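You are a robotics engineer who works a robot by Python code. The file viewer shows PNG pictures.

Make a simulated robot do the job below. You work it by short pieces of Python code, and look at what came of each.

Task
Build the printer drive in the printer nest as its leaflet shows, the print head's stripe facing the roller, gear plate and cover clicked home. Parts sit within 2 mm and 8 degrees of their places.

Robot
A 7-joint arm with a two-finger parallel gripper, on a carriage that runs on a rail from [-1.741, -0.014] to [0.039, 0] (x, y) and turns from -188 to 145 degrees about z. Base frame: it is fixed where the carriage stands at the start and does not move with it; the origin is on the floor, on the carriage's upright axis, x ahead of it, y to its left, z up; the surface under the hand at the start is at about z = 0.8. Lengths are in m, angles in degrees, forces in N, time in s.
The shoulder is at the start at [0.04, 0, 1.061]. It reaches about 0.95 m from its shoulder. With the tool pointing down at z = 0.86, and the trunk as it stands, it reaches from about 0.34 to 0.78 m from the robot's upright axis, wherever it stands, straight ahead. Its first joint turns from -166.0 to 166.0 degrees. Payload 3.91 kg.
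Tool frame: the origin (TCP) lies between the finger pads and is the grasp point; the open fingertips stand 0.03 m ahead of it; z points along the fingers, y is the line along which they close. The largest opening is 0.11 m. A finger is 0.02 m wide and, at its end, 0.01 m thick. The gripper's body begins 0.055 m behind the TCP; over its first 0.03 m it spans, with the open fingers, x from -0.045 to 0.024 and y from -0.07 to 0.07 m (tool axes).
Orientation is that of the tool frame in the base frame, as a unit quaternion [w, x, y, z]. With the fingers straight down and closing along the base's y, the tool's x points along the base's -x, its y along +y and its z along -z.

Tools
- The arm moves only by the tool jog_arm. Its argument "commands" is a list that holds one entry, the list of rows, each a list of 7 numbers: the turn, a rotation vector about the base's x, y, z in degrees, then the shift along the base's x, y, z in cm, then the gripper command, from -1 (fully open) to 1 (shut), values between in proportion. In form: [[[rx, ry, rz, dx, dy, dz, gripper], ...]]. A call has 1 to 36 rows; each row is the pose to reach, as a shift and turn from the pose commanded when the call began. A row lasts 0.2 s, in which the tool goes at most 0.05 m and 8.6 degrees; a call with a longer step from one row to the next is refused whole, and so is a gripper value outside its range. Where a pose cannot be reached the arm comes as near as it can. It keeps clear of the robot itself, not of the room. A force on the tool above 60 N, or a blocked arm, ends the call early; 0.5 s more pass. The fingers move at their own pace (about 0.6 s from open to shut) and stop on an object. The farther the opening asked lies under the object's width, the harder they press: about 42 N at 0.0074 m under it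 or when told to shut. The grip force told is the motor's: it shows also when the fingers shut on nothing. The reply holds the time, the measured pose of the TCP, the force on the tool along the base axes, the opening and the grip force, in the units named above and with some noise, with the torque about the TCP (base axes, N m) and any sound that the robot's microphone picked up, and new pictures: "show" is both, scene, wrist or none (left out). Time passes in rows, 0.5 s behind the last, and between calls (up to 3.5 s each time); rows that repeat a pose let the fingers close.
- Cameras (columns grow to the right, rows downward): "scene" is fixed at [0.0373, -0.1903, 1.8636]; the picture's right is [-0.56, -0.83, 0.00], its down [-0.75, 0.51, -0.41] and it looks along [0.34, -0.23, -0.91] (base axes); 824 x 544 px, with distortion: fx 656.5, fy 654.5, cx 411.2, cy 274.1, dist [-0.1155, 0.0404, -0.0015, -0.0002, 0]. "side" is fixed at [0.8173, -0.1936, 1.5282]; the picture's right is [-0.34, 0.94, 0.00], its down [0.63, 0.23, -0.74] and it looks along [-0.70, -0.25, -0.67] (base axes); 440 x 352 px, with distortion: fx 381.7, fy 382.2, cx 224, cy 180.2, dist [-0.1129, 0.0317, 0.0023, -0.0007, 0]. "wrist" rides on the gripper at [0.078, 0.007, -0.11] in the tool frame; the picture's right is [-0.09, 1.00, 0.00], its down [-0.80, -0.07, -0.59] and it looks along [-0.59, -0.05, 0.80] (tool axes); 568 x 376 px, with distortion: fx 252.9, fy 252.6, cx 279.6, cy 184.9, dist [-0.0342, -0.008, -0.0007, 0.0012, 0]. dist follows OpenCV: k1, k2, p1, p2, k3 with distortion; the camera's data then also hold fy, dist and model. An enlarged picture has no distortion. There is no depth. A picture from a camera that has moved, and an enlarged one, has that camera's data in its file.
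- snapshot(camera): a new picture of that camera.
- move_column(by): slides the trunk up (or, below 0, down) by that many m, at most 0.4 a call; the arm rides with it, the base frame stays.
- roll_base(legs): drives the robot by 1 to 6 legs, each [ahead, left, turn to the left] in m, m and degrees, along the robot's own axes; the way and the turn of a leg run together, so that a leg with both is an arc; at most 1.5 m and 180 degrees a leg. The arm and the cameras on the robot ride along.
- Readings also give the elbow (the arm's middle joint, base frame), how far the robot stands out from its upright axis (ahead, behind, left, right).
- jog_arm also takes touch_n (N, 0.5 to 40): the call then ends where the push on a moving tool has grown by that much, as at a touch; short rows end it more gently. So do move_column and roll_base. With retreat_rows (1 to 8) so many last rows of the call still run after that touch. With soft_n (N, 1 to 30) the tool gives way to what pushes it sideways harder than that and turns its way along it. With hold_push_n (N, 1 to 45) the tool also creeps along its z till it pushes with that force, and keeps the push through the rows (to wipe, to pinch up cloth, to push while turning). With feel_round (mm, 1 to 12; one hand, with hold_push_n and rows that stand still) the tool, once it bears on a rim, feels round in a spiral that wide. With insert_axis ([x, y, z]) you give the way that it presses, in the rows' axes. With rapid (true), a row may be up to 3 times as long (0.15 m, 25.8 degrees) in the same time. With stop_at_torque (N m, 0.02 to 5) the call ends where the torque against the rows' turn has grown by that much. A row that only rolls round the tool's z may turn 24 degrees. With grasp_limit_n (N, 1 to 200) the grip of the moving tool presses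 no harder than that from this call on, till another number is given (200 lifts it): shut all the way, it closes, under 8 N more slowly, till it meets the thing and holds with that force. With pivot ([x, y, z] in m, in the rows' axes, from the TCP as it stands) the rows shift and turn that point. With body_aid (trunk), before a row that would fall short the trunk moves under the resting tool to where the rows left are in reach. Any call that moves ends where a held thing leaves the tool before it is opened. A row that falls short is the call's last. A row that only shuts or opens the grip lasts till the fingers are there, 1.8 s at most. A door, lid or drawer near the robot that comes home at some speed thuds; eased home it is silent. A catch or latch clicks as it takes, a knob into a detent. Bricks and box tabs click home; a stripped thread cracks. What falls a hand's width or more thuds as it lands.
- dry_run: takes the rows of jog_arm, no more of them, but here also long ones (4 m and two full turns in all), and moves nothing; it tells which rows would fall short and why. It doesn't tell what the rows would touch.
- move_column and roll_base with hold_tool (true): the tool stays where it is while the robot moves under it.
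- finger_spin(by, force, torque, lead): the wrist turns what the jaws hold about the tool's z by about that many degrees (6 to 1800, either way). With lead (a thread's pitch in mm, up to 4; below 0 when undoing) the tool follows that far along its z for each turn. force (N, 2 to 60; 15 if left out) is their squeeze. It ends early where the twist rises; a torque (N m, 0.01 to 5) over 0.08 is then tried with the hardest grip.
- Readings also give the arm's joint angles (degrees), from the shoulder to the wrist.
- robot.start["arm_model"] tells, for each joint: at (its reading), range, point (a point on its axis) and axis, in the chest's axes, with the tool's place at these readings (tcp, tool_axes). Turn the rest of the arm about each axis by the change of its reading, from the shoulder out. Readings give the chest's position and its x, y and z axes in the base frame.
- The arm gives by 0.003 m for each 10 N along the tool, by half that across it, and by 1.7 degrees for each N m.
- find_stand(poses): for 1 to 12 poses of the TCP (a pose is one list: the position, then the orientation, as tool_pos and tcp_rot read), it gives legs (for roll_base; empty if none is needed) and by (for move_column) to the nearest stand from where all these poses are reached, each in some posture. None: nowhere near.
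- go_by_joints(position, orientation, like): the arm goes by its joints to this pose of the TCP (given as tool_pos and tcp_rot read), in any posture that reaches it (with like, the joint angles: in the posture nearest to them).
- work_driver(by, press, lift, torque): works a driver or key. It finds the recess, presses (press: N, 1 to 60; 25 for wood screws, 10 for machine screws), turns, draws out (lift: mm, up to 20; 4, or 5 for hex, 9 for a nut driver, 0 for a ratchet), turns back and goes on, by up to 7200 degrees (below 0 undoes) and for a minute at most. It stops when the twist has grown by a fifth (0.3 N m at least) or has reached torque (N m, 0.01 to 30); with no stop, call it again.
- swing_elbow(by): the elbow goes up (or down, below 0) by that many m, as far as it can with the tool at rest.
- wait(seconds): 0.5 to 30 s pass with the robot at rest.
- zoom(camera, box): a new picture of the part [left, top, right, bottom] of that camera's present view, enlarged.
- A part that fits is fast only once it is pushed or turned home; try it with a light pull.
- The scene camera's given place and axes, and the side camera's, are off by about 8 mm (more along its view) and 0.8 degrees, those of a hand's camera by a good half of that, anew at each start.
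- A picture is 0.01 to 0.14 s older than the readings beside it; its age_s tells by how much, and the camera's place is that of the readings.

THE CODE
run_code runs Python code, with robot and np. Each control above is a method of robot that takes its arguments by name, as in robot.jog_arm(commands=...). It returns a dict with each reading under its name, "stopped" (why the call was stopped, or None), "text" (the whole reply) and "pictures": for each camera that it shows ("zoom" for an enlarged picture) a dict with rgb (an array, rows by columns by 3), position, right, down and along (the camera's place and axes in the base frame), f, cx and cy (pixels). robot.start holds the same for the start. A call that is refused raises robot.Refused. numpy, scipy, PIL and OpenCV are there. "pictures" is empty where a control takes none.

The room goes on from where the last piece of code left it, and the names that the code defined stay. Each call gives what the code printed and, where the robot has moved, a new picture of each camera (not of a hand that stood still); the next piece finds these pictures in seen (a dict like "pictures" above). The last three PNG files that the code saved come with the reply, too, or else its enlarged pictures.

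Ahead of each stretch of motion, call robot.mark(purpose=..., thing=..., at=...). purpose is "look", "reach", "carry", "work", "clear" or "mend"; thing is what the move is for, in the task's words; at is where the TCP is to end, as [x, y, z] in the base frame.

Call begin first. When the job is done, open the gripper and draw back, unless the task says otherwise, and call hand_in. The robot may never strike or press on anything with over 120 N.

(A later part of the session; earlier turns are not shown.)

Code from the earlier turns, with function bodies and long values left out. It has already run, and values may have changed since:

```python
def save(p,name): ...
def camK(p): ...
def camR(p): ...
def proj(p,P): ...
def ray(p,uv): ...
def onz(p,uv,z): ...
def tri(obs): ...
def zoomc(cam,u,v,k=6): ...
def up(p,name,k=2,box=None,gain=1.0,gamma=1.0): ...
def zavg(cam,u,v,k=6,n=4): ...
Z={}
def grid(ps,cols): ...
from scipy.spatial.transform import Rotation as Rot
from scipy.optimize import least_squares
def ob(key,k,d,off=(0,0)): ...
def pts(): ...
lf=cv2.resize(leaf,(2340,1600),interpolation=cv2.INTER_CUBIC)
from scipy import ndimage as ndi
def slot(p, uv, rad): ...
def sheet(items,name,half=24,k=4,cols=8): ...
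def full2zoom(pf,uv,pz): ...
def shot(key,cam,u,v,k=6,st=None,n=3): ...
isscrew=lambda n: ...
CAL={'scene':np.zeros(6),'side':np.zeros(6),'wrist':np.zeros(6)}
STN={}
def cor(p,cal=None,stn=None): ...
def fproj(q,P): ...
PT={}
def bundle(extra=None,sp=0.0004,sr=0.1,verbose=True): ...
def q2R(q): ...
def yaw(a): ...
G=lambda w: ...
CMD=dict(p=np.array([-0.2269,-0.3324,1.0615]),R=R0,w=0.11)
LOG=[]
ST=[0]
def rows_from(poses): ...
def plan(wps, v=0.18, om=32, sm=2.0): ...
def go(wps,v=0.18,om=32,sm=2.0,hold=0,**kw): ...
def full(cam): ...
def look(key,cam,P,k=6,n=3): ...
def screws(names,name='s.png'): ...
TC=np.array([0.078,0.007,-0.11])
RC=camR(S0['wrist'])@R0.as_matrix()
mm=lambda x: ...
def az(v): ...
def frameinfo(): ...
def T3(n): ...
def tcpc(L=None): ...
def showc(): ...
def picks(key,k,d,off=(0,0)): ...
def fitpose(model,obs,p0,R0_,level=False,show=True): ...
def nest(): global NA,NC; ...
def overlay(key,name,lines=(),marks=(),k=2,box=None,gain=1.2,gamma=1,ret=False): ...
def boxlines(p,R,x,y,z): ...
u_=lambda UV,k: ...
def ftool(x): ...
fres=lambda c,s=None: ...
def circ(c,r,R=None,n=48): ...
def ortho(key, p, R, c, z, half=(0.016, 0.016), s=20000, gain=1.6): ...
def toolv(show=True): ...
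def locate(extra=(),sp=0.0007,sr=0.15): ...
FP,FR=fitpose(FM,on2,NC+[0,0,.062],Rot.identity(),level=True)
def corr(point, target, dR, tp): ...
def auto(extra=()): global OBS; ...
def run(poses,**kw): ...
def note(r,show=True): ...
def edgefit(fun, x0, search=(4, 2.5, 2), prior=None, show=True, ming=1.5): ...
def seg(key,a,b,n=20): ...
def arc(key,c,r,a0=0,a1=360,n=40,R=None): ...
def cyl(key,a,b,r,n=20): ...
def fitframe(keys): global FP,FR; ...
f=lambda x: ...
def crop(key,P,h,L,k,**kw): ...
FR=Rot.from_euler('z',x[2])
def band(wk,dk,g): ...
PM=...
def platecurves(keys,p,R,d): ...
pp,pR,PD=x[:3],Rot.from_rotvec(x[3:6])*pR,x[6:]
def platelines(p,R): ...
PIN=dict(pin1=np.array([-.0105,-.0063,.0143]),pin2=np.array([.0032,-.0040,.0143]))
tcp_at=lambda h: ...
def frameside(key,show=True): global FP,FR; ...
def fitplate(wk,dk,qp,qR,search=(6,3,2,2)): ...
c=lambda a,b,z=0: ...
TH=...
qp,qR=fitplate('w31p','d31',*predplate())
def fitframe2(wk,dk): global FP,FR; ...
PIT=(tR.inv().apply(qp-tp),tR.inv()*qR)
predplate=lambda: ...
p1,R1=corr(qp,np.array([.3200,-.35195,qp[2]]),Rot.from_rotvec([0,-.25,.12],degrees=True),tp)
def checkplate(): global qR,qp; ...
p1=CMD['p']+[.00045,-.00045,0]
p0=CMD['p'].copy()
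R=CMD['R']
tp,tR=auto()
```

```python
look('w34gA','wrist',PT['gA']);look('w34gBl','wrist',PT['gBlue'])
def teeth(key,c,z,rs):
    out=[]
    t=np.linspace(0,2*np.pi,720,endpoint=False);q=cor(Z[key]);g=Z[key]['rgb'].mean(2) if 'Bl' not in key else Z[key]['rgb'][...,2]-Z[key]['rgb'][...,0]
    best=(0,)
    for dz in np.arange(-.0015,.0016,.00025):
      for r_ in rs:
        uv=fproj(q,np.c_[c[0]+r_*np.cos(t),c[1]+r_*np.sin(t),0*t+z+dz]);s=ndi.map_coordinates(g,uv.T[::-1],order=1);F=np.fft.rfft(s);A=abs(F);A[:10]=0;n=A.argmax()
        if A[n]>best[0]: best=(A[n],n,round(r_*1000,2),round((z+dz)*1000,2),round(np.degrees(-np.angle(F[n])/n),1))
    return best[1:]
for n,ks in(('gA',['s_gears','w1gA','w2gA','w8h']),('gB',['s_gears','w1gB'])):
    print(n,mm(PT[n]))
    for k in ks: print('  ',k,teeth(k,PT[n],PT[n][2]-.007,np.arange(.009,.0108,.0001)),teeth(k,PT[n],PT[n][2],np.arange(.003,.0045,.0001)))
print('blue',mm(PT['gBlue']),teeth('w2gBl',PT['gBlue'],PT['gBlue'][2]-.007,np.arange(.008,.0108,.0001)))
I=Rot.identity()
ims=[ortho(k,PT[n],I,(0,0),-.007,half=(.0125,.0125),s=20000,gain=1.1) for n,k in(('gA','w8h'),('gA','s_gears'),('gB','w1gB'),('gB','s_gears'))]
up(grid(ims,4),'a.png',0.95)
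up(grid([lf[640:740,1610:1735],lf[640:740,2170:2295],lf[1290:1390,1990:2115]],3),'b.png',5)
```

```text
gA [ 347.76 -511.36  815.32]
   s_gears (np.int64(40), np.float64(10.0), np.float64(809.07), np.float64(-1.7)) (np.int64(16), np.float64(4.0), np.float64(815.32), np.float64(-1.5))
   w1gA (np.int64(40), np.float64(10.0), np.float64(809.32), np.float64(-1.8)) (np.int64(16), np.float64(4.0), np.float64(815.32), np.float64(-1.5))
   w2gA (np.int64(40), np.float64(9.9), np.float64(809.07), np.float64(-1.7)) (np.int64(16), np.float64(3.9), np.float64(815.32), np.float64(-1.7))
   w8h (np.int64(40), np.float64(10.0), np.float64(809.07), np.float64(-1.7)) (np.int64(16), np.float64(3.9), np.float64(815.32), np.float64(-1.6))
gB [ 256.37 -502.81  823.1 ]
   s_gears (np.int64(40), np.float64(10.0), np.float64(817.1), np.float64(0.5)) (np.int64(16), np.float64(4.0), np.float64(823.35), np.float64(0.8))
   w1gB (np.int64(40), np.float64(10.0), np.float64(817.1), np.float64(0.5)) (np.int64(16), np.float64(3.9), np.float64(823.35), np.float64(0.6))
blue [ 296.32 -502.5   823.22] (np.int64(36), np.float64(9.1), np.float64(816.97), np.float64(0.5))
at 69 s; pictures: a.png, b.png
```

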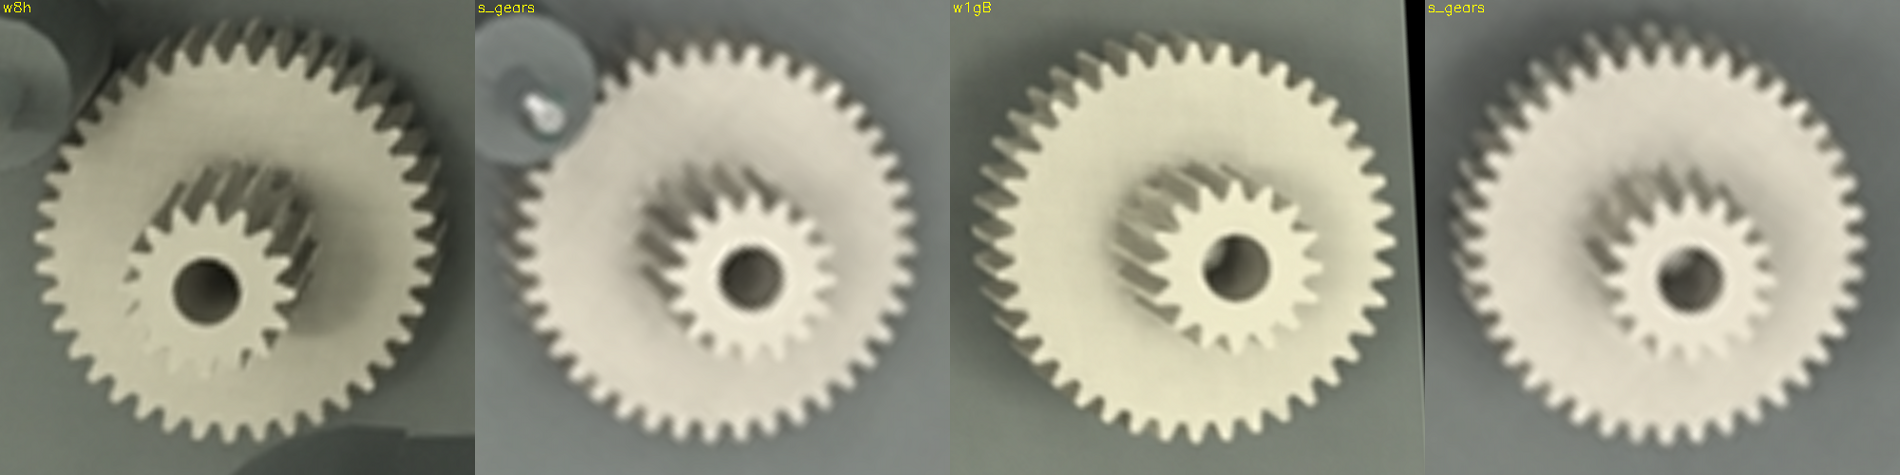

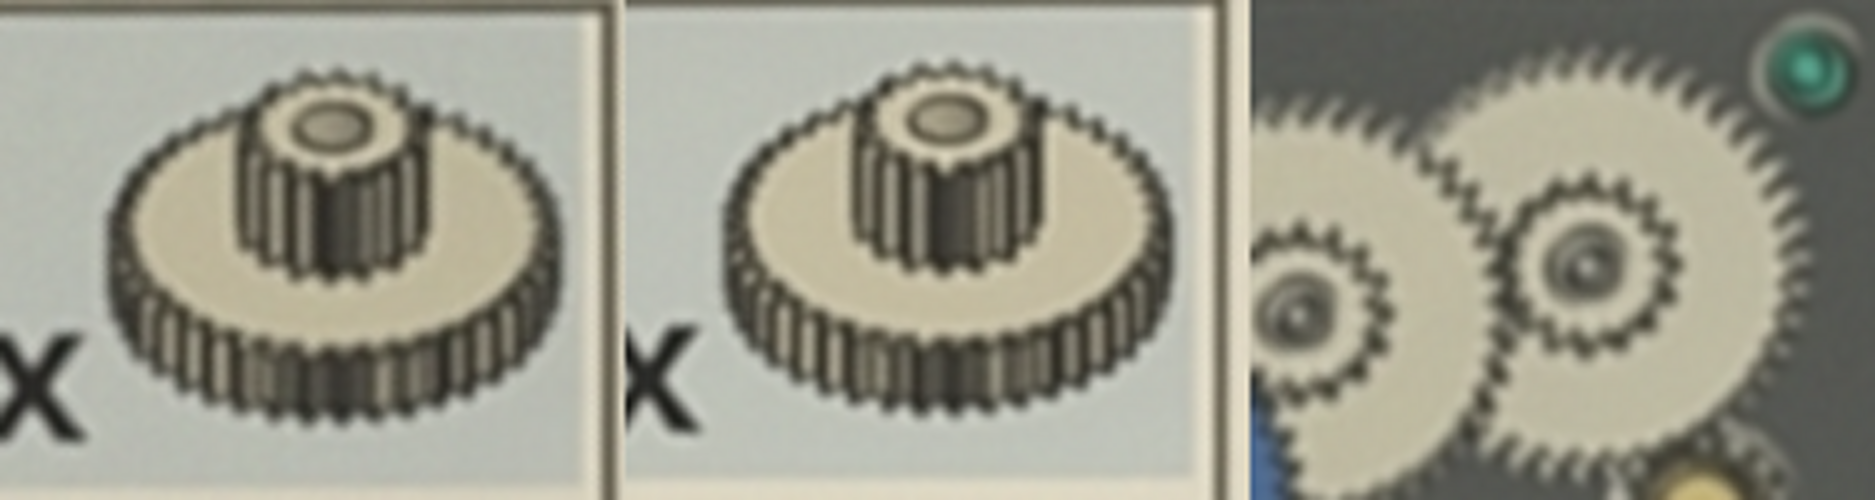

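```python
p0=CMD['p'].copy();R=CMD['R']
r=run([(p0+[0,0,-.0014],R,0.0),(p0+[0,0,-.0024],R,0.0)]);showc()
robot.mark(purpose='clear',thing='gear plate',at=[p0[0],p0[1],0.94])
r=run([(CMD['p']+[0,0,.0005],R,0.012)])
gB=PT['gB'].copy()
robot.mark(purpose='reach',thing='first white gear',at=[gB[0],gB[1],gB[2]+.0252])
tg=gB+[-.0004,-.0002,.031]
r=go([((p0[0],p0[1],0.940),None,0.013,0.08),((tg[0]+.006,tg[1]+.016,0.895),yaw(10),0.017),(tg+[0,0,.012],None,None,0.1),(tg,None,None,0.05)]);tp,tR=auto()
look('w37g','wrist',gB,6);look('d37','side',FP);look('s37','scene',FP)
L=[circ(gB,.0017),circ(gB-[0,0,.006],.0105)]
up(grid([crop('w37g',gB,(180,150),L,2,marks=[tp+tR.apply([0,0,.031])]),crop('d37',FP,100,[],3),crop('s37',FP,150,[],2)],3),'a.png',0.9)
```

```text
st 35 t 69.4 pos [ 318.8 -357.5  913.7] cmd [ 316.5 -357.9  912.3] F [0.2, -0.4, 0.4] T [-0.01, -0.08, -0.01] w 0.002 42.3 stopped: None
   cam-derived tcp [ 316.88 -357.61  912.81] minus cmd [0.38 0.29 0.53] [-0.11  0.16 -0.01]
st 36 t 70.0 pos [ 318.8 -357.5  913.7] cmd [ 316.5 -357.9  912.8] F [0.3, -0.4, 0.6] T [-0.02, -0.01, 0.02] w 0.012 0.2 stopped: None
st 37 t 72.5 pos [ 257.6 -502.2  855.5] cmd [ 256.  -503.   854.1] F [0.0, -1.3, -1.0] T [0.0, -0.02, 0.0] w 0.0153 0.0 stopped: None
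   screws ['N4', 'P1']
   station 37 [-0.74  0.13 -0.29] [-0.03  0.11  0.07] res [-0. -0.  0. -0.]
   tool by vision [ 256.67 -503.5   856.04] tip [ 256.71 -503.51  826.04] minus cmd [ 0.7  -0.49  1.94] [-0.02 -0.07  0.21]
at 73 s; pictures: scene, wrist, side, a.png
```

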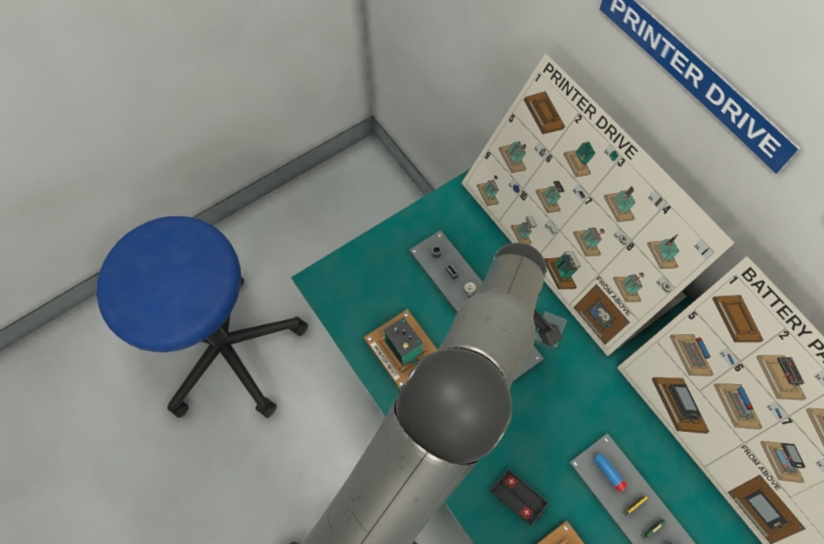

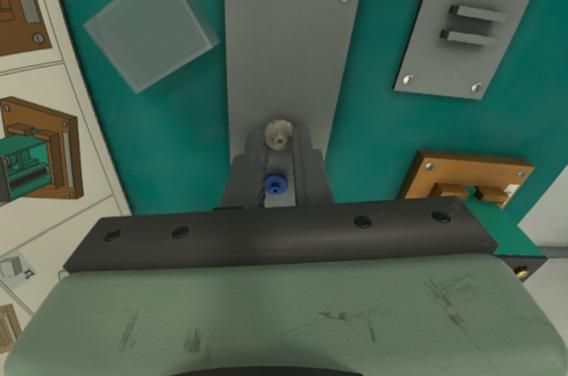

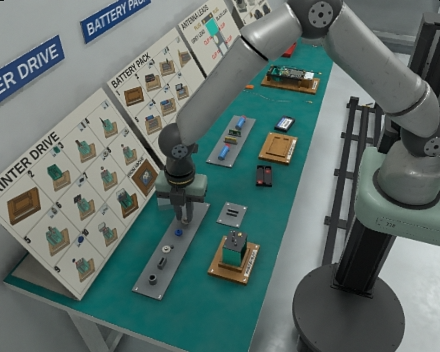

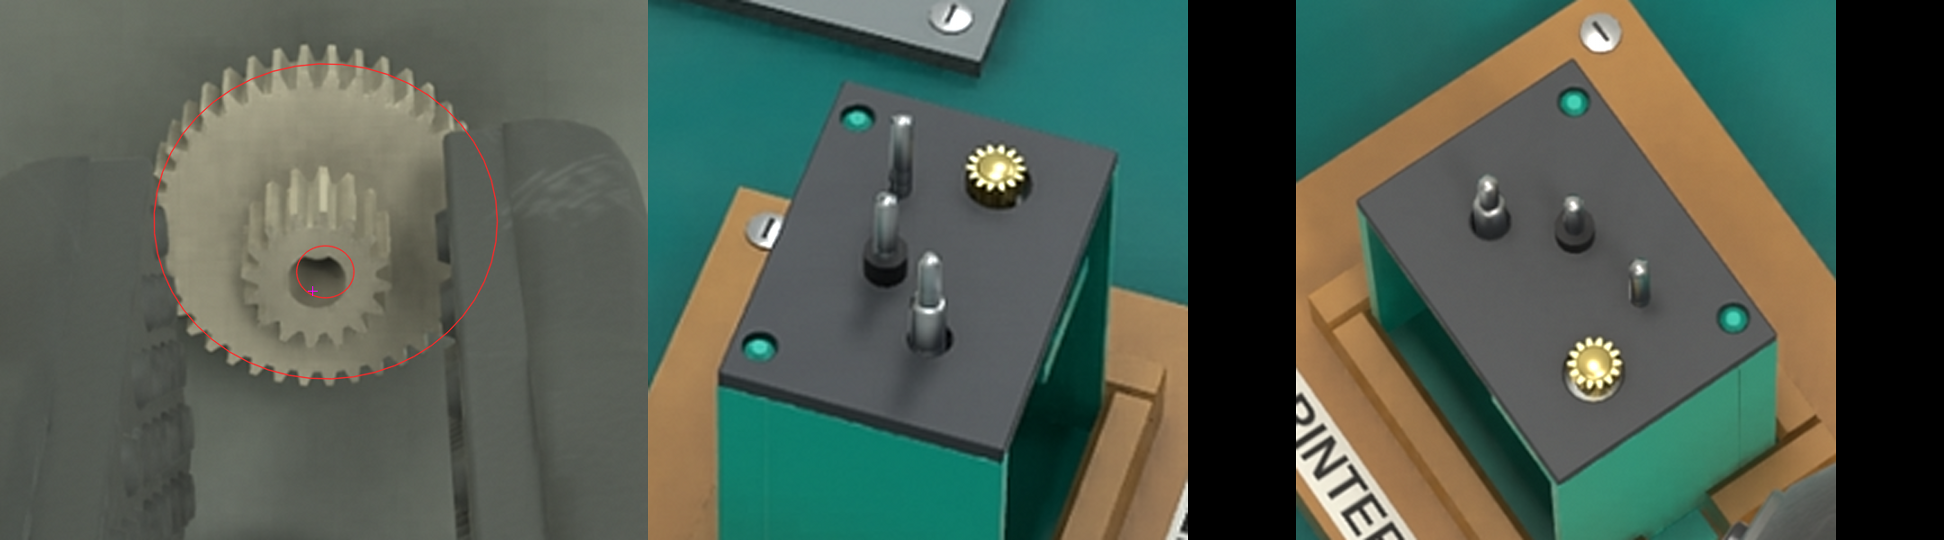

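```python
def fitplate_fixed(keys,p,R):
    def f(x):
        Rr=Rot.from_euler('z',x[3]);P=x[:3];c=lambda a,b,z=0:P+Rr.apply([a*PD[0],b*PD[1],z]);o=[]
        for k in keys:
            v=cor(Z[k])['position']-P
            o+=[seg(k,c(1,-1,-TH*(v[0]>PD[0])),c(1,1,-TH*(v[0]>PD[0]))),seg(k,c(-1,-1,-TH*(v[0]<-PD[0])),c(-1,1,-TH*(v[0]<-PD[0]))),seg(k,c(-1,-1,-TH*(v[1]<-PD[1])),c(1,-1,-TH*(v[1]<-PD[1])))]
        return o
    x=edgefit(f,np.r_[p,R.as_rotvec()[2]],search=(4,2,2),prior=np.array([1,1,.00003,1]));print('plate',mm(x[:3]),np.degrees(x[3]));return x[:3],Rot.from_euler('z',x[3])
QP,QR=fitplate_fixed(['d37','s37'],np.array([.3205,-.3523,.8770]),Rot.from_euler('z',.8,degrees=True))
for n in('pin1','pin2'):
    g=QP+QR.apply(PIN[n]);y=edgefit(lambda y:sum([cyl(k,[y[0],y[1],QP[2]+.008],[y[0],y[1],QP[2]+.0135],y[2],10) for k in('d37','s37')],[]),[g[0],g[1],.0015],search=(2,1.5));print(n,mm(g),mm(y))
mo=QP+QR.apply(PM['phM']);print(teeth('s37',mo,QP[2]+.005,np.arange(.003,.0042,.0001)),teeth('d37',mo,QP[2]+.005,np.arange(.003,.0042,.0001)),teeth('w33p',np.array([.32062,-.35231,0])+QR.apply(PM['phM']),QP[2]+.005,np.arange(.003,.0042,.0001)))
uv=fproj(cor(Z['w37g']),gB)[0].astype(int)-[180,150]+u_((317/.9,280/.9),2)
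tp,tR=locate([(gB,'w37g',uv,0.7)])
tip=tp+tR.apply([0,0,.03]);d=gB-[0,0,.0048]-tip;print(mm(d))
r=go([(CMD['p']+d*[.7,.7,1]+[0,0,.0003],None,0.014,0.02)],touch_n=4);showc()
r=run([(CMD['p'],CMD['R'],0.0)],grasp_limit_n=15);showc()
look('w39g','wrist',gB,6);up(crop('w39g',gB,(180,150),[],2),'a.png',1)
```

```text
edgefit n 124 med 0.11 inl 0.97
plate [ 320.11 -351.97  877.34] 0.5562334311289587
   edgefit n 18 med 0.21 inl 0.72
pin1 [ 309.67 -358.37  891.64] [ 309.58 -358.5     1.48]
   edgefit n 32 med 0.3 inl 0.84
pin2 [ 323.35 -355.94  891.64] [ 323.35 -356.27    1.47]
(np.int64(14), np.float64(3.6), np.float64(881.59), np.float64(5.3)) (np.int64(15), np.float64(3.8), np.float64(881.09), np.float64(1.6)) (np.int64(13), np.float64(3.3), np.float64(881.34), np.float64(0.6))
   station 37 [-0.84 -0.14 -1.83] [0.25 0.01 0.05] res [ 0.2  0.1 -0.4  0.1  0.4 -0.7]
   tool by vision [ 256.77 -503.21  854.66] tip [ 256.86 -503.07  824.66] minus cmd [ 0.8  -0.2   0.57] [ 0.27 -0.17  0.2 ]
[-0.49  0.26 -6.37]
st 38 t 73.8 pos [ 258.1 -503.5  848.5] cmd [ 255.6 -502.8  848. ] F [0.1, -0.3, -0.3] T [0.0, 0.0, 0.02] w 0.0153 0.0 stopped: None
   cam-derived tcp [ 255.77 -504.15  848.6 ] minus cmd [ 0.15 -1.32  0.57] [-0.09 -0.08  0.13]
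st 39 t 74.7 pos [ 258.1 -503.3  848.7] cmd [ 255.6 -502.8  848. ] F [-0.1, 0.5, -0.1] T [0.04, -0.05, -0.03] w 0.0058 24.7 stopped: None
    {'mean force': [-0.57, 0.41, 0.55]}
   cam-derived tcp [ 255.67 -504.02  848.8 ] minus cmd [ 0.05 -1.19  0.77] [-0.07 -0.08  0.12]
at 75 s; pictures: scene, wrist, side, a.png
```

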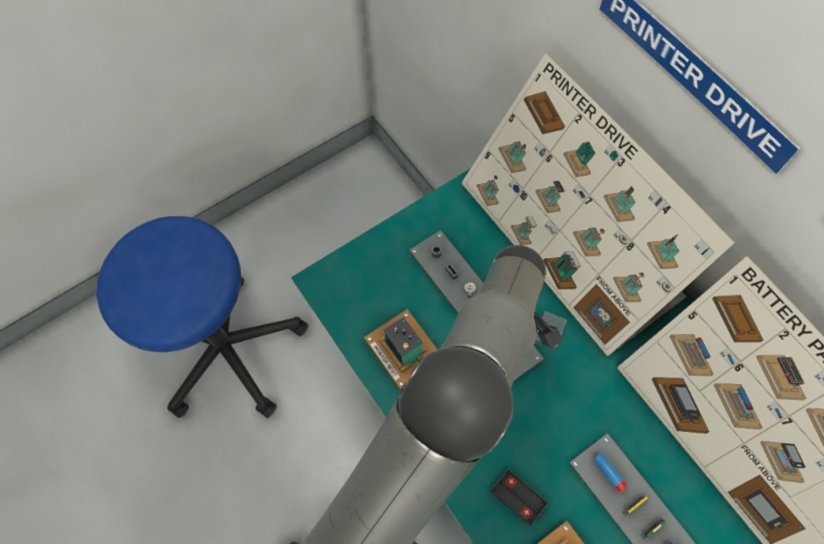

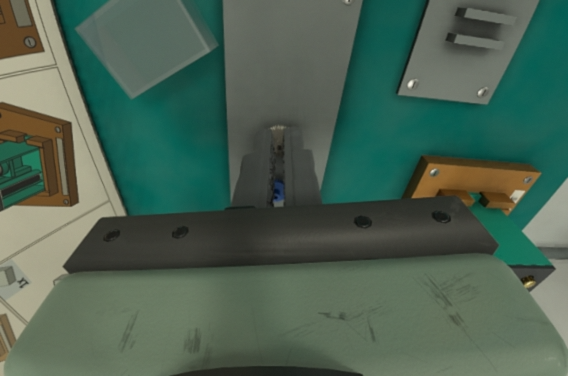

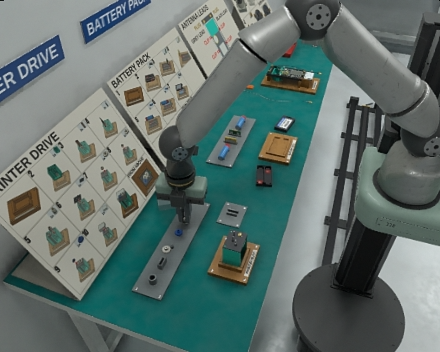

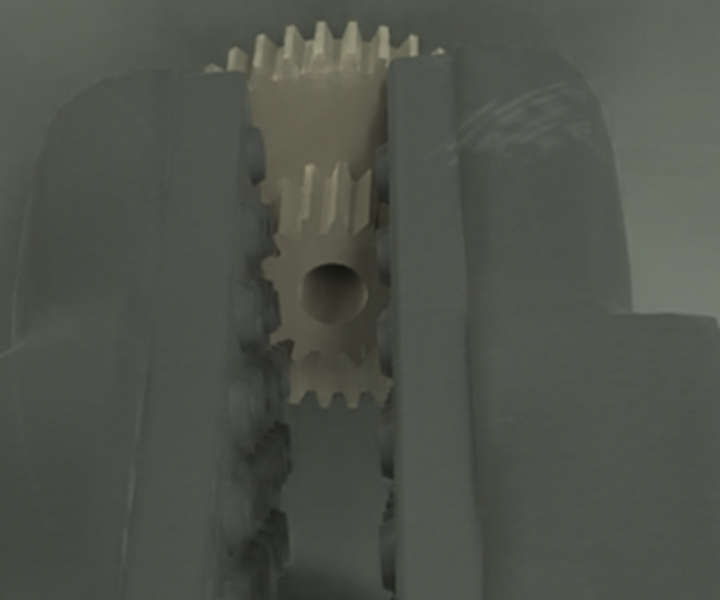

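```python
PIN=dict(pin1=np.array([-.01055,-.00638,.0143]),pin2=np.array([.00315,-.00418,.0143]))
g=QP+QR.apply(PIN['pin1'])
robot.mark(purpose='carry',thing='first white gear',at=[g[0],g[1],0.914])
p0=CMD['p'].copy();t2=g+[-.0005,-.0003,0]
r=go([(p0+[0,0,.012],None,None,0.04),(p0+[0,0.004,.04],None,None,0.1),((t2[0]-.02,t2[1]-.06,0.940),None,None),((t2[0],t2[1],0.947),None,None),((t2[0],t2[1],0.9315),None,None,0.04)],v=0.15);tp,tR=auto()
def gearlines(p,R,ro=.0105): return [circ(p,.0017,R),circ(p+R.apply([0,0,-.0062]),ro,R),circ(p+R.apply([0,0,-.011]),ro,R)]
gp=tp+tR.apply([0,0,.0255])
look('w40g','wrist',gp-[0,0,.012],5);look('d40','side',gp-[0,0,.02])
L=gearlines(gp,I)+platelines(QP,QR)
up(grid([overlay('w40g','',L,k=2.4,gamma=.8,box=[110,0,480,376],ret=True),crop('d40',gp-[0,0,.018],75,L,6,gamma=.8)],2),'a.png',1)
```

```text
st 40 t 77.6 pos [ 310.2 -358.3  932.5] cmd [ 309.1 -358.8  931.5] F [0.4, -0.5, -0.2] T [-0.02, -0.01, -0.05] w 0.0058 16.9 stopped: None
   screws ['N1', 'N2', 'N3', 'N4', 'T1', 'T2']
   station 40 [-0.27  0.34  0.5 ] [ 0.13 -0.18 -0.04] res [ 0.1  0.3 -1.3  0.4  0.5  0.7  0.3 -1.6 -0.1 -1.   0.2  1.1]
   tool by vision [ 309.15 -358.41  932.64] tip [ 309.26 -358.3   902.64] minus cmd [0.02 0.35 1.14] [ 0.21 -0.22  0.15]
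at 78 s; pictures: scene, wrist, side, a.png
```

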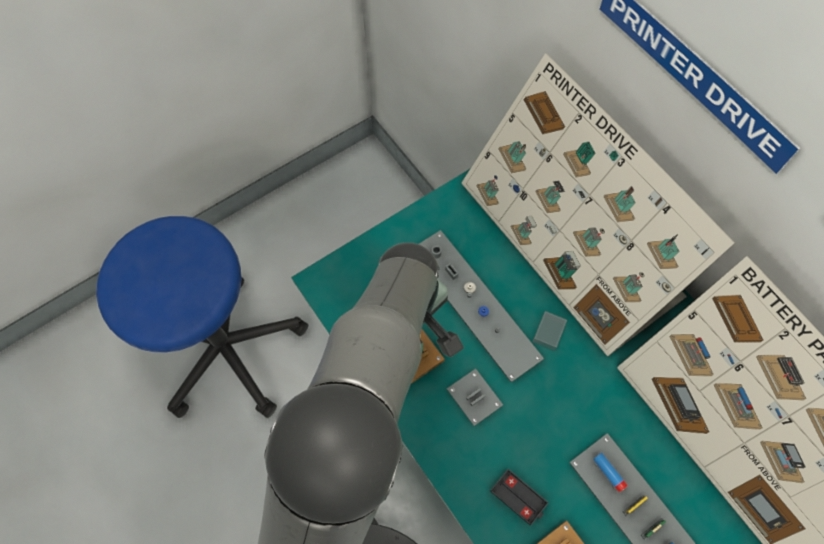

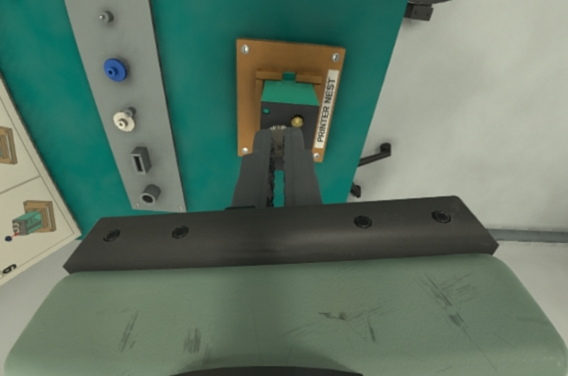

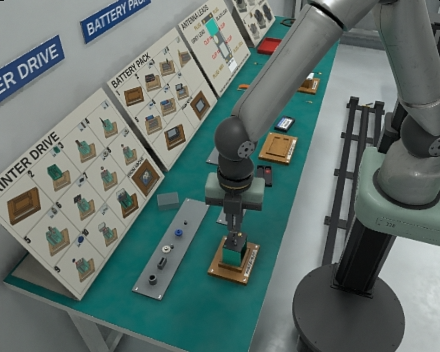

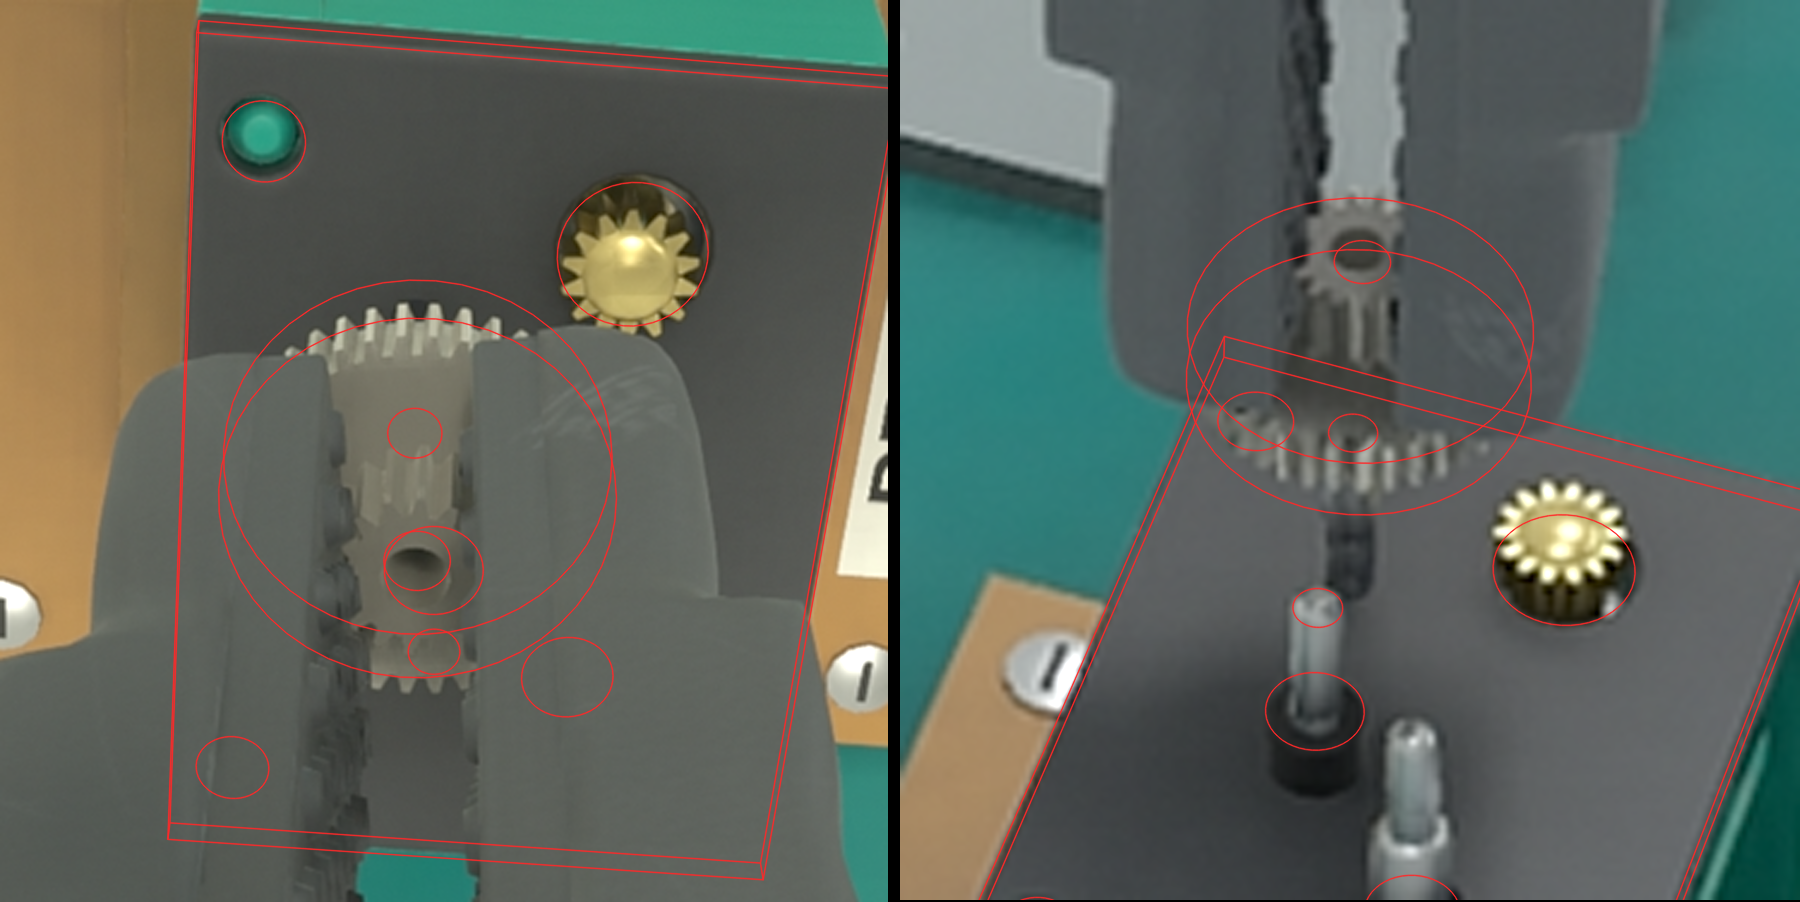

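```python
def fitplate2(wk,dk):
    global QP,QR
    def f(x):
        p=x[:3];R=Rot.from_euler('z',x[3]);c=lambda a,b,z=0:p+R.apply([a*PD[0],b*PD[1],z])
        return [seg(wk,c(-1,-1),c(-.5,-1)) if cor(Z[wk])['position'][1]>p[1]-PD[1] else seg(wk,c(-1,-1,-TH),c(-.5,-1,-TH)),seg(wk,c(-1,1),c(0,1)),seg(wk,c(-1,-1,-TH),c(-1,1,-TH),30),
                seg(dk,c(0.4,-1),c(1,-1)),seg(dk,c(-1,.7),c(-1,1),8),seg(dk,c(1,-1,-TH),c(1,1,-TH),30)]
    x=edgefit(f,np.r_[QP,QR.as_rotvec()[2]],search=(4,2.5,2));QP=x[:3];QR=Rot.from_euler('z',x[3]);print('plate',mm(QP),np.degrees(x[3]))
def bore(wk,dk,g,search=(3,2,1.5)):
    x=edgefit(lambda x:[arc(wk,x[:3],x[3]),arc(dk,x[:3],x[3],n=24)],np.r_[g,.0017],search=search,prior=np.array([1,1,1,.00002]),ming=.8);return x[:3]
look('w40G','wrist',gp-[0,-.005,.015],4)
g0,e=tri([(cor(Z['w40g']),u_((418,577),2.4)+[110,0]),(cor(Z['d40']),fproj(cor(Z['d40']),gp-[0,0,.018])[0].astype(int)-75+u_((460,248),6))]);print(mm(g0),mm(e))
gp=bore('w40g','d40',g0);print('bore',mm(gp),'in tool',mm(tR.inv().apply(gp-tp)))
fitplate2('w40G','d40');pin=QP+QR.apply(PIN['pin1']);print('pin',mm(pin))
def phase(key,c,r_,N,a0=0,a1=360,sign=1,ch=None):
    t=np.radians(np.linspace(a0,a1,720,endpoint=False));im=Z[key]['rgb'];g=im.mean(2) if ch is None else im@np.array(ch)
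    uv=fproj(cor(Z[key]),np.c_[c[0]+r_*np.cos(t),c[1]+r_*np.sin(t),0*t+c[2]]);s=ndi.map_coordinates(g,uv.T[::-1],order=1)*sign
    F=((s-s.mean())*np.exp(1j*N*t)).mean();return np.degrees(np.angle(F))/N,abs(F)
mo=QP+QR.apply(PM['phM'])+[0,0,.0045]
best=max((phase('w40g',mo+[dx,dy,0],.0036,14,60,300)[::-1]+(dx,dy) for dx in np.arange(-.001,.0011,.0001) for dy in np.arange(-.001,.0011,.0001)));print('motor',best)
print('wheel',phase('w40g',gp-[0,0,.0062],.0101,40,-3,24),phase('w40g',gp-[0,0,.0098],.0102,40,163,217),'hub',phase('w40g',gp,.0041,16,-12,33))
L=gearlines(gp,I)+platelines(QP,QR)
up(grid([overlay('w40G','',L,k=2,gamma=.8,box=[80,0,480,376],ret=True),crop('d40',gp-[0,0,.025],94,L,4,gamma=.8)],2),'a.png',1)
```

```text
[ 309.43 -358.31  908.56] [0.09 0.09]
   edgefit n 67 med 0.24 inl 0.85
bore [ 309.51 -358.32  908.52] in tool [-0.27 -0.05 24.12]
   edgefit n 128 med 0.13 inl 1.0
plate [ 319.94 -352.04  877.06] 0.612270407965819
pin [ 309.46 -358.53  891.36]
motor (np.float64(21.9630159898358), np.float64(5.299976997604247), np.float64(-0.0002999999999999997), np.float64(-0.0002999999999999997))
wheel (np.float64(1.925921567630331), np.float64(9.27669585744335)) (np.float64(0.06258844313058329), np.float64(28.56413612022747)) hub (np.float64(-0.9070998961628859), np.float64(1.2204349438318915))
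at 78 s; pictures: a.png
```

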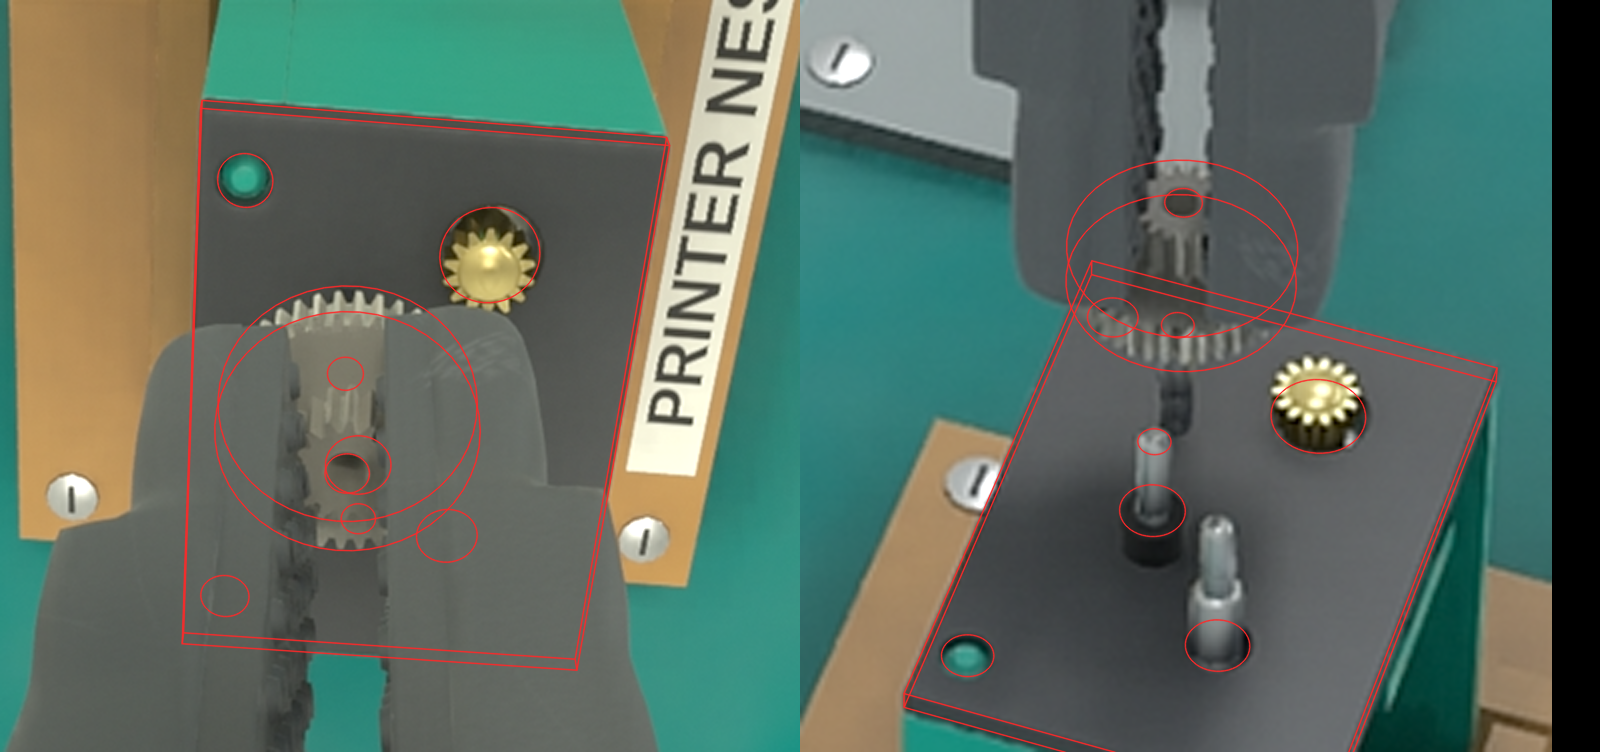

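```python
GT=tR.inv().apply(gp-tp)
def checkgear(target,ro=.0105,img=True):
    global gp,tp,tR
    tp,tR=auto();wk,wk2,dk='w%dg'%ST[0],'w%dG'%ST[0],'d%d'%ST[0];g=tp+tR.apply(GT)
    look(wk,'wrist',g,6);look(wk2,'wrist',QP+[-.012,0,.004],3.6);look(dk,'side',QP+[0,0,.005])
    gp=bore(wk,dk,g);fitplate2(wk2,dk);t=QP+QR.apply(target)
    print('pred',mm(g),'bore',mm(gp),'pin',mm(t),'err',mm(gp[:2]-t[:2]),'hub top over plate',mm(gp[2]-QP[2]))
    L=gearlines(gp,I,ro)+boxlines(QP,QR,(-PD[0],PD[0]),(-PD[1],PD[1]),(0,0))
    up(grid([crop(wk2,QP+[-.005,0,.005],(160,150),L,2.4,gamma=.8),crop(dk,QP+[0,0,.006],90,L,4,gamma=.8)],2),'a.png',1)
    return t
p1,R1=corr(gp,np.array([pin[0],pin[1],gp[2]-.0042]),Rot.from_euler('z',-3.6,degrees=True),tp)
r=go([(p1,R1,None,0.008)],touch_n=3)
pin=checkgear(PIN['pin1'])
```

```text
st 41 t 78.8 pos [ 310.7 -358.8  927.2] cmd [ 309.1 -358.9  927.3] F [0.3, -0.1, 0.1] T [0.01, -0.02, 0.04] w 0.0058 17.0 stopped: None
   screws ['N2', 'N3', 'N4']
   station 41 [ 0.8   1.39 -1.16] [ 0.1  -0.16  0.2 ] res [-0.9  0.3  0.7  1.   0.1 -1.3]
   tool by vision [ 309.63 -359.48  927.9 ] tip [ 309.75 -359.4   897.9 ] minus cmd [ 0.56 -0.54  0.6 ] [ 0.15 -0.24  0.29]
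   edgefit n 64 med 0.23 inl 0.83
   edgefit n 128 med 0.08 inl 1.0
plate [ 319.92 -352.03  877.16] 0.611176232009357
pred [ 310.   -359.43  903.78] bore [ 310.05 -359.43  903.67] pin [ 309.44 -358.53  891.46] err [ 0.61 -0.9 ] hub top over plate 26.51
at 79 s; pictures: scene, wrist, side, a.png
```

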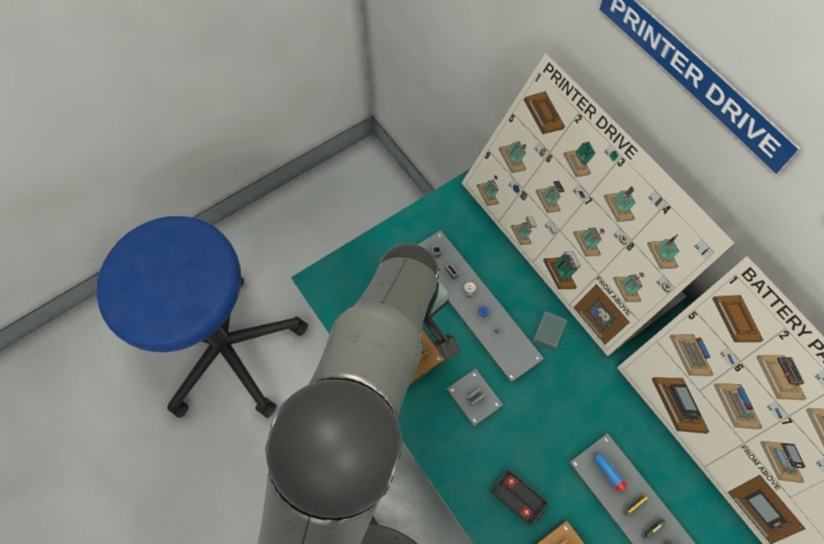

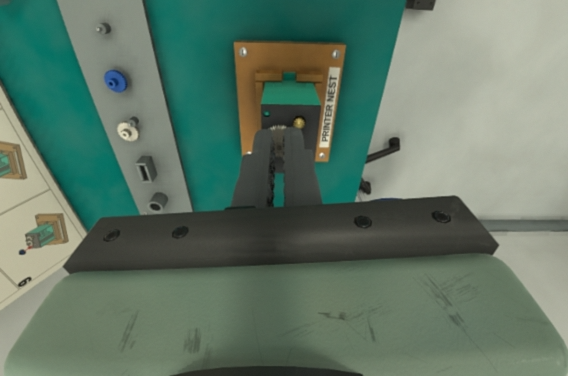

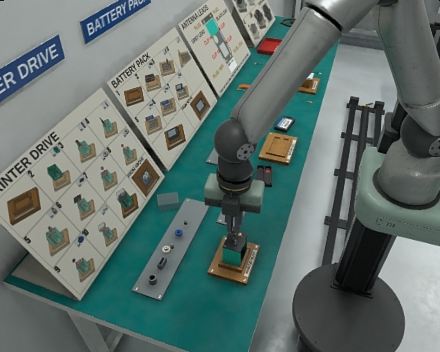

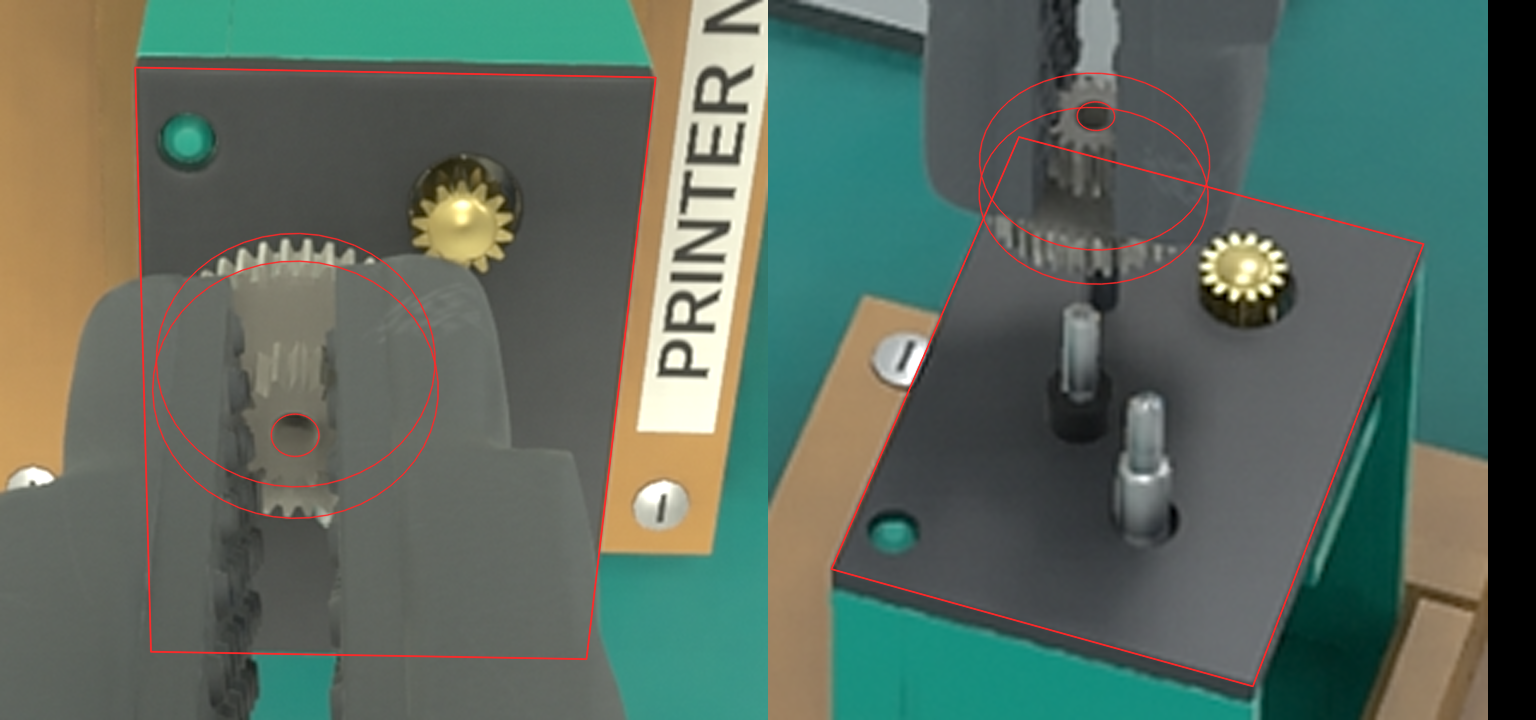

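```python
AM=robot.start['arm_model']
def fk(q):
    pts=[np.array(p,float) for p in AM['point']];ax=[np.array(a,float) for a in AM['axis']];t=np.array(AM['tcp'],float);R=Rot.identity()
    for i in range(7):
        r_=Rot.from_rotvec(ax[i]/np.linalg.norm(ax[i])*np.radians(q[i]-AM['at'][i]))
        for j in range(i+1,7): pts[j]=pts[i]+r_.apply(pts[j]-pts[i]);ax[j]=r_.apply(ax[j])
        t=pts[i]+r_.apply(t-pts[i]);R=r_*R
    J=np.array([np.r_[np.cross(a,t-p),a] for a,p in zip(ax,pts)]).T
    return t,J
oF=least_squares(ftool,np.r_[TC,0,0],x_scale=1e-3).x[:3];RCt=Rot.from_rotvec(CAL['wrist'][3:]).as_matrix()@RC
prev=None;ERR={}
for L in LOG:
    q=np.array(L['r']['joint angles']);s=''
    if L['st'] in STN and L['st']>0:
        c=cor(dict(cam='wrist',st=L['st'],position=L['cp'],_R=L['cR']));Rt=Rot.from_matrix(c['_R'].T@RCt);p=c['position']-Rt.apply(oF)
        ERR[L['st']]=np.r_[p-L['p'],(Rt*L['R'].inv()).as_rotvec()]
        s=str(np.round((p-L['p'])*1000,1))+str(np.round((Rt*L['R'].inv()).as_rotvec(degrees=True),2))
    if prev is not None and L['st']>7: print(L['st'],np.round(q-prev,1),s,L['r']['chest position'][2])
    prev=q
print(q);print(np.round(fk(q)[1][:3]*np.radians(.1)*1000,2))
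```

```text
8 [  5.9  15.8   0.7 -36.3  -0.6  20.4  -2.6] [-0.9 -0.5 -0.4][ 0.11 -0.1  -0.17] 1.0608
9 [-0.1  1.4  0.1  0.4  0.2 -1.8 -0.1]  1.0608
10 [0. 0. 0. 0. 0. 0. 0.] [-0.5 -0.3 -0.5][ 0.02 -0.16 -0.13] 1.0608
11 [ -7.4 -24.1  -2.   31.6  -1.7  -7.3   4.4] [-0.4 -0.6  0.5][0.17 0.18 0.05] 1.0608
12 [ 2.1  4.8  2.6  1.7  0.2 -7.1  0. ]  1.061
13 [ 0.1 -0.2  0.1  0.4  0.2 -0.6 -0.2] [-0.2  0.1  0.1][-0.18 -0.01 -0.1 ] 1.061
14 [  2.2  22.8  -0.5 -41.9   1.1  20.1  -0.1] [-0.3  0.3  0. ][ 0.2  -0.15  0.11] 1.061
15 [ 0.1  0.  -0.1 -0.1  0.   0.1 -0.1]  1.061
16 [ -5.7 -29.5  -2.1  41.2  -1.7 -11.8   1.6] [ 0.  -0.9  1.4][ 0.27 -0.04  0.08] 1.061
17 [ 1.6  0.6  2.   0.6 -1.6 -1.5  1.3] [-2.1 -0.9  0.7][0.33 0.25 0.1 ] 1.0601
18 [ 0.   0.3 -0.1 -0.2  0.1  0.   0. ] [-0.4 -1.3  0.9][0.33 0.24 0.11] 1.0601
19 [ 0.3  5.   0.6  2.1  1.4 -7.6 -1. ] [-0.2 -0.   0.7][-0.01 -0.13  0.09] 1.0602
20 [0. 0. 0. 0. 0. 0. 0.]  1.0602
21 [ 20.8  12.   -1.1 -14.4   3.2   3.5 -23.2] [-1.   0.4  0.2][ 0.09 -0.16  0.13] 1.0602
22 [ 0.   1.5  0.2 -0.4  0.3 -1.1 -0.1] [-0.  -0.9  0.6][ 0.24 -0.13  0.14] 1.0602
23 [0. 0. 0. 0. 0. 0. 0.]  1.0602
24 [-18.  -17.7   0.4  16.9  -3.5   0.4  20.1] [ 0.  -1.3  1.8][ 0.41 -0.02  0.14] 1.0588
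25 [ 0.   1.7  0.2  0.4  0.4 -2.1 -0.3] [ 0.7 -0.8  1.2][ 0.35 -0.07  0.15] 1.0588
26 [ 0.3  0.8  0.1  0.5  0.2 -1.3 -0.4] [-0.5 -0.4  1.5][ 0.32 -0.08  0.13] 1.0588
27 [0. 0. 0. 0. 0. 0. 0.]  1.0588
28 [ 17.7   8.9  11.7  -5.3 -32.    8.1 -83.6] [ 0.5 -1.   0.1][ 0.26 -0.09 -0.07] 1.059
29 [-0.2  1.3 -0.7  0.7 -0.8 -2.1  0.7] [0.6 0.1 0.6][ 0.2   0.08 -0.05] 1.059
30 [0. 0. 0. 0. 0. 0. 0.] [0.6 0.2 0.6][ 0.18  0.08 -0.04] 1.059
31 [  0.8 -11.7  11.6   0.6  17.3   0.3  -2.2] [0.5 0.4 0.3][ 0.1  -0.02  0.06] 1.059
32 [-0.5  1.4 -0.6  0.6 -0.6 -2.   0.4] [0.  0.7 0.8][ 0.21  0.21 -0.02] 1.059
33 [-0.4  1.5 -0.4  0.1 -0.5 -1.5  0.5] [0.7 0.3 2.1][ 0.21  0.17 -0.03] 1.059
34 [ 0.  -0.3  0.  -0.1  0.1  0.4 -0.1] [0.6 0.3 1.1][ 0.24  0.25 -0.05] 1.0589
35 [ 0.   0.1 -0.1  0.3  0.  -0.6  0. ]  1.059
36 [0.1 0.  0.1 0.  0.  0.1 0. ]  1.059
37 [ 11.5  16.5  -1.9 -19.3  -2.6   3.  -13.7] [ 0.8 -0.2  0.6][ 0.27 -0.17  0.2 ] 1.059
38 [-0.1  0.7 -0.2 -0.1 -0.2 -0.6  0.1]  1.059
39 [0. 0. 0. 0. 0. 0. 0.]  1.059
40 [ -9.7 -19.6   3.1  19.5   3.5  -0.1  12.2] [0.  0.3 1.1][ 0.21 -0.22  0.15] 1.059
41 [-0.8  0.6 -1.1  0.   0.4 -0.7  3.2] [ 0.6 -0.5  0.6][ 0.15 -0.24  0.29] 1.059
[ 65.3  25.6  14.6 116.2  -9.8  39.3 -51. ]
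[[-0.63 -0.1   0.66 -0.46  0.16 -0.26  0.  ]
 [-0.47  0.21  0.47  0.66  0.16  0.25 -0.  ]
 [-0.   -0.77  0.07 -0.44  0.   -0.    0.  ]]
at 79 s; pictures: none, as the robot has not moved
```

```python
p1=np.array([.30853,-.35830,CMD['p'][2]])
r=go([(p1,None,None,0.002),(p1+[0,0,-.004],None,None,0.005),(p1+[0,0,-.0150],None,None,0.009)],touch_n=3.5)
pin=checkgear(PIN['pin1'])
```

```text
st 42 t 82.0 pos [ 309.8 -359.   911.8] cmd [ 308.5 -358.3  912.3] F [0.5, 0.0, 0.2] T [-0.01, -0.02, 0.01] w 0.0058 17.4 stopped: None
   screws ['N2', 'N3', 'N4']
   station 42 [0.62 0.61 0.16] [ 0.06 -0.23 -0.02] res [-0.8  0.4  0.4  0.6  0.2 -0.9]
   tool by vision [ 308.95 -358.13  913.01] tip [ 309.08 -358.1   883.01] minus cmd [0.42 0.17 0.71] [ 0.07 -0.24  0.2 ]
   edgefit n 55 med 0.2 inl 0.73
   edgefit n 125 med 0.12 inl 1.0
plate [ 319.8  -351.95  877.2 ] 0.3811518154996478
pred [ 309.33 -358.12  888.89] bore [ 309.33 -358.2   888.71] pin [ 309.29 -358.4   891.5 ] err [0.04 0.2 ] hub top over plate 11.52
at 82 s; pictures: scene, wrist, side, a.png
```

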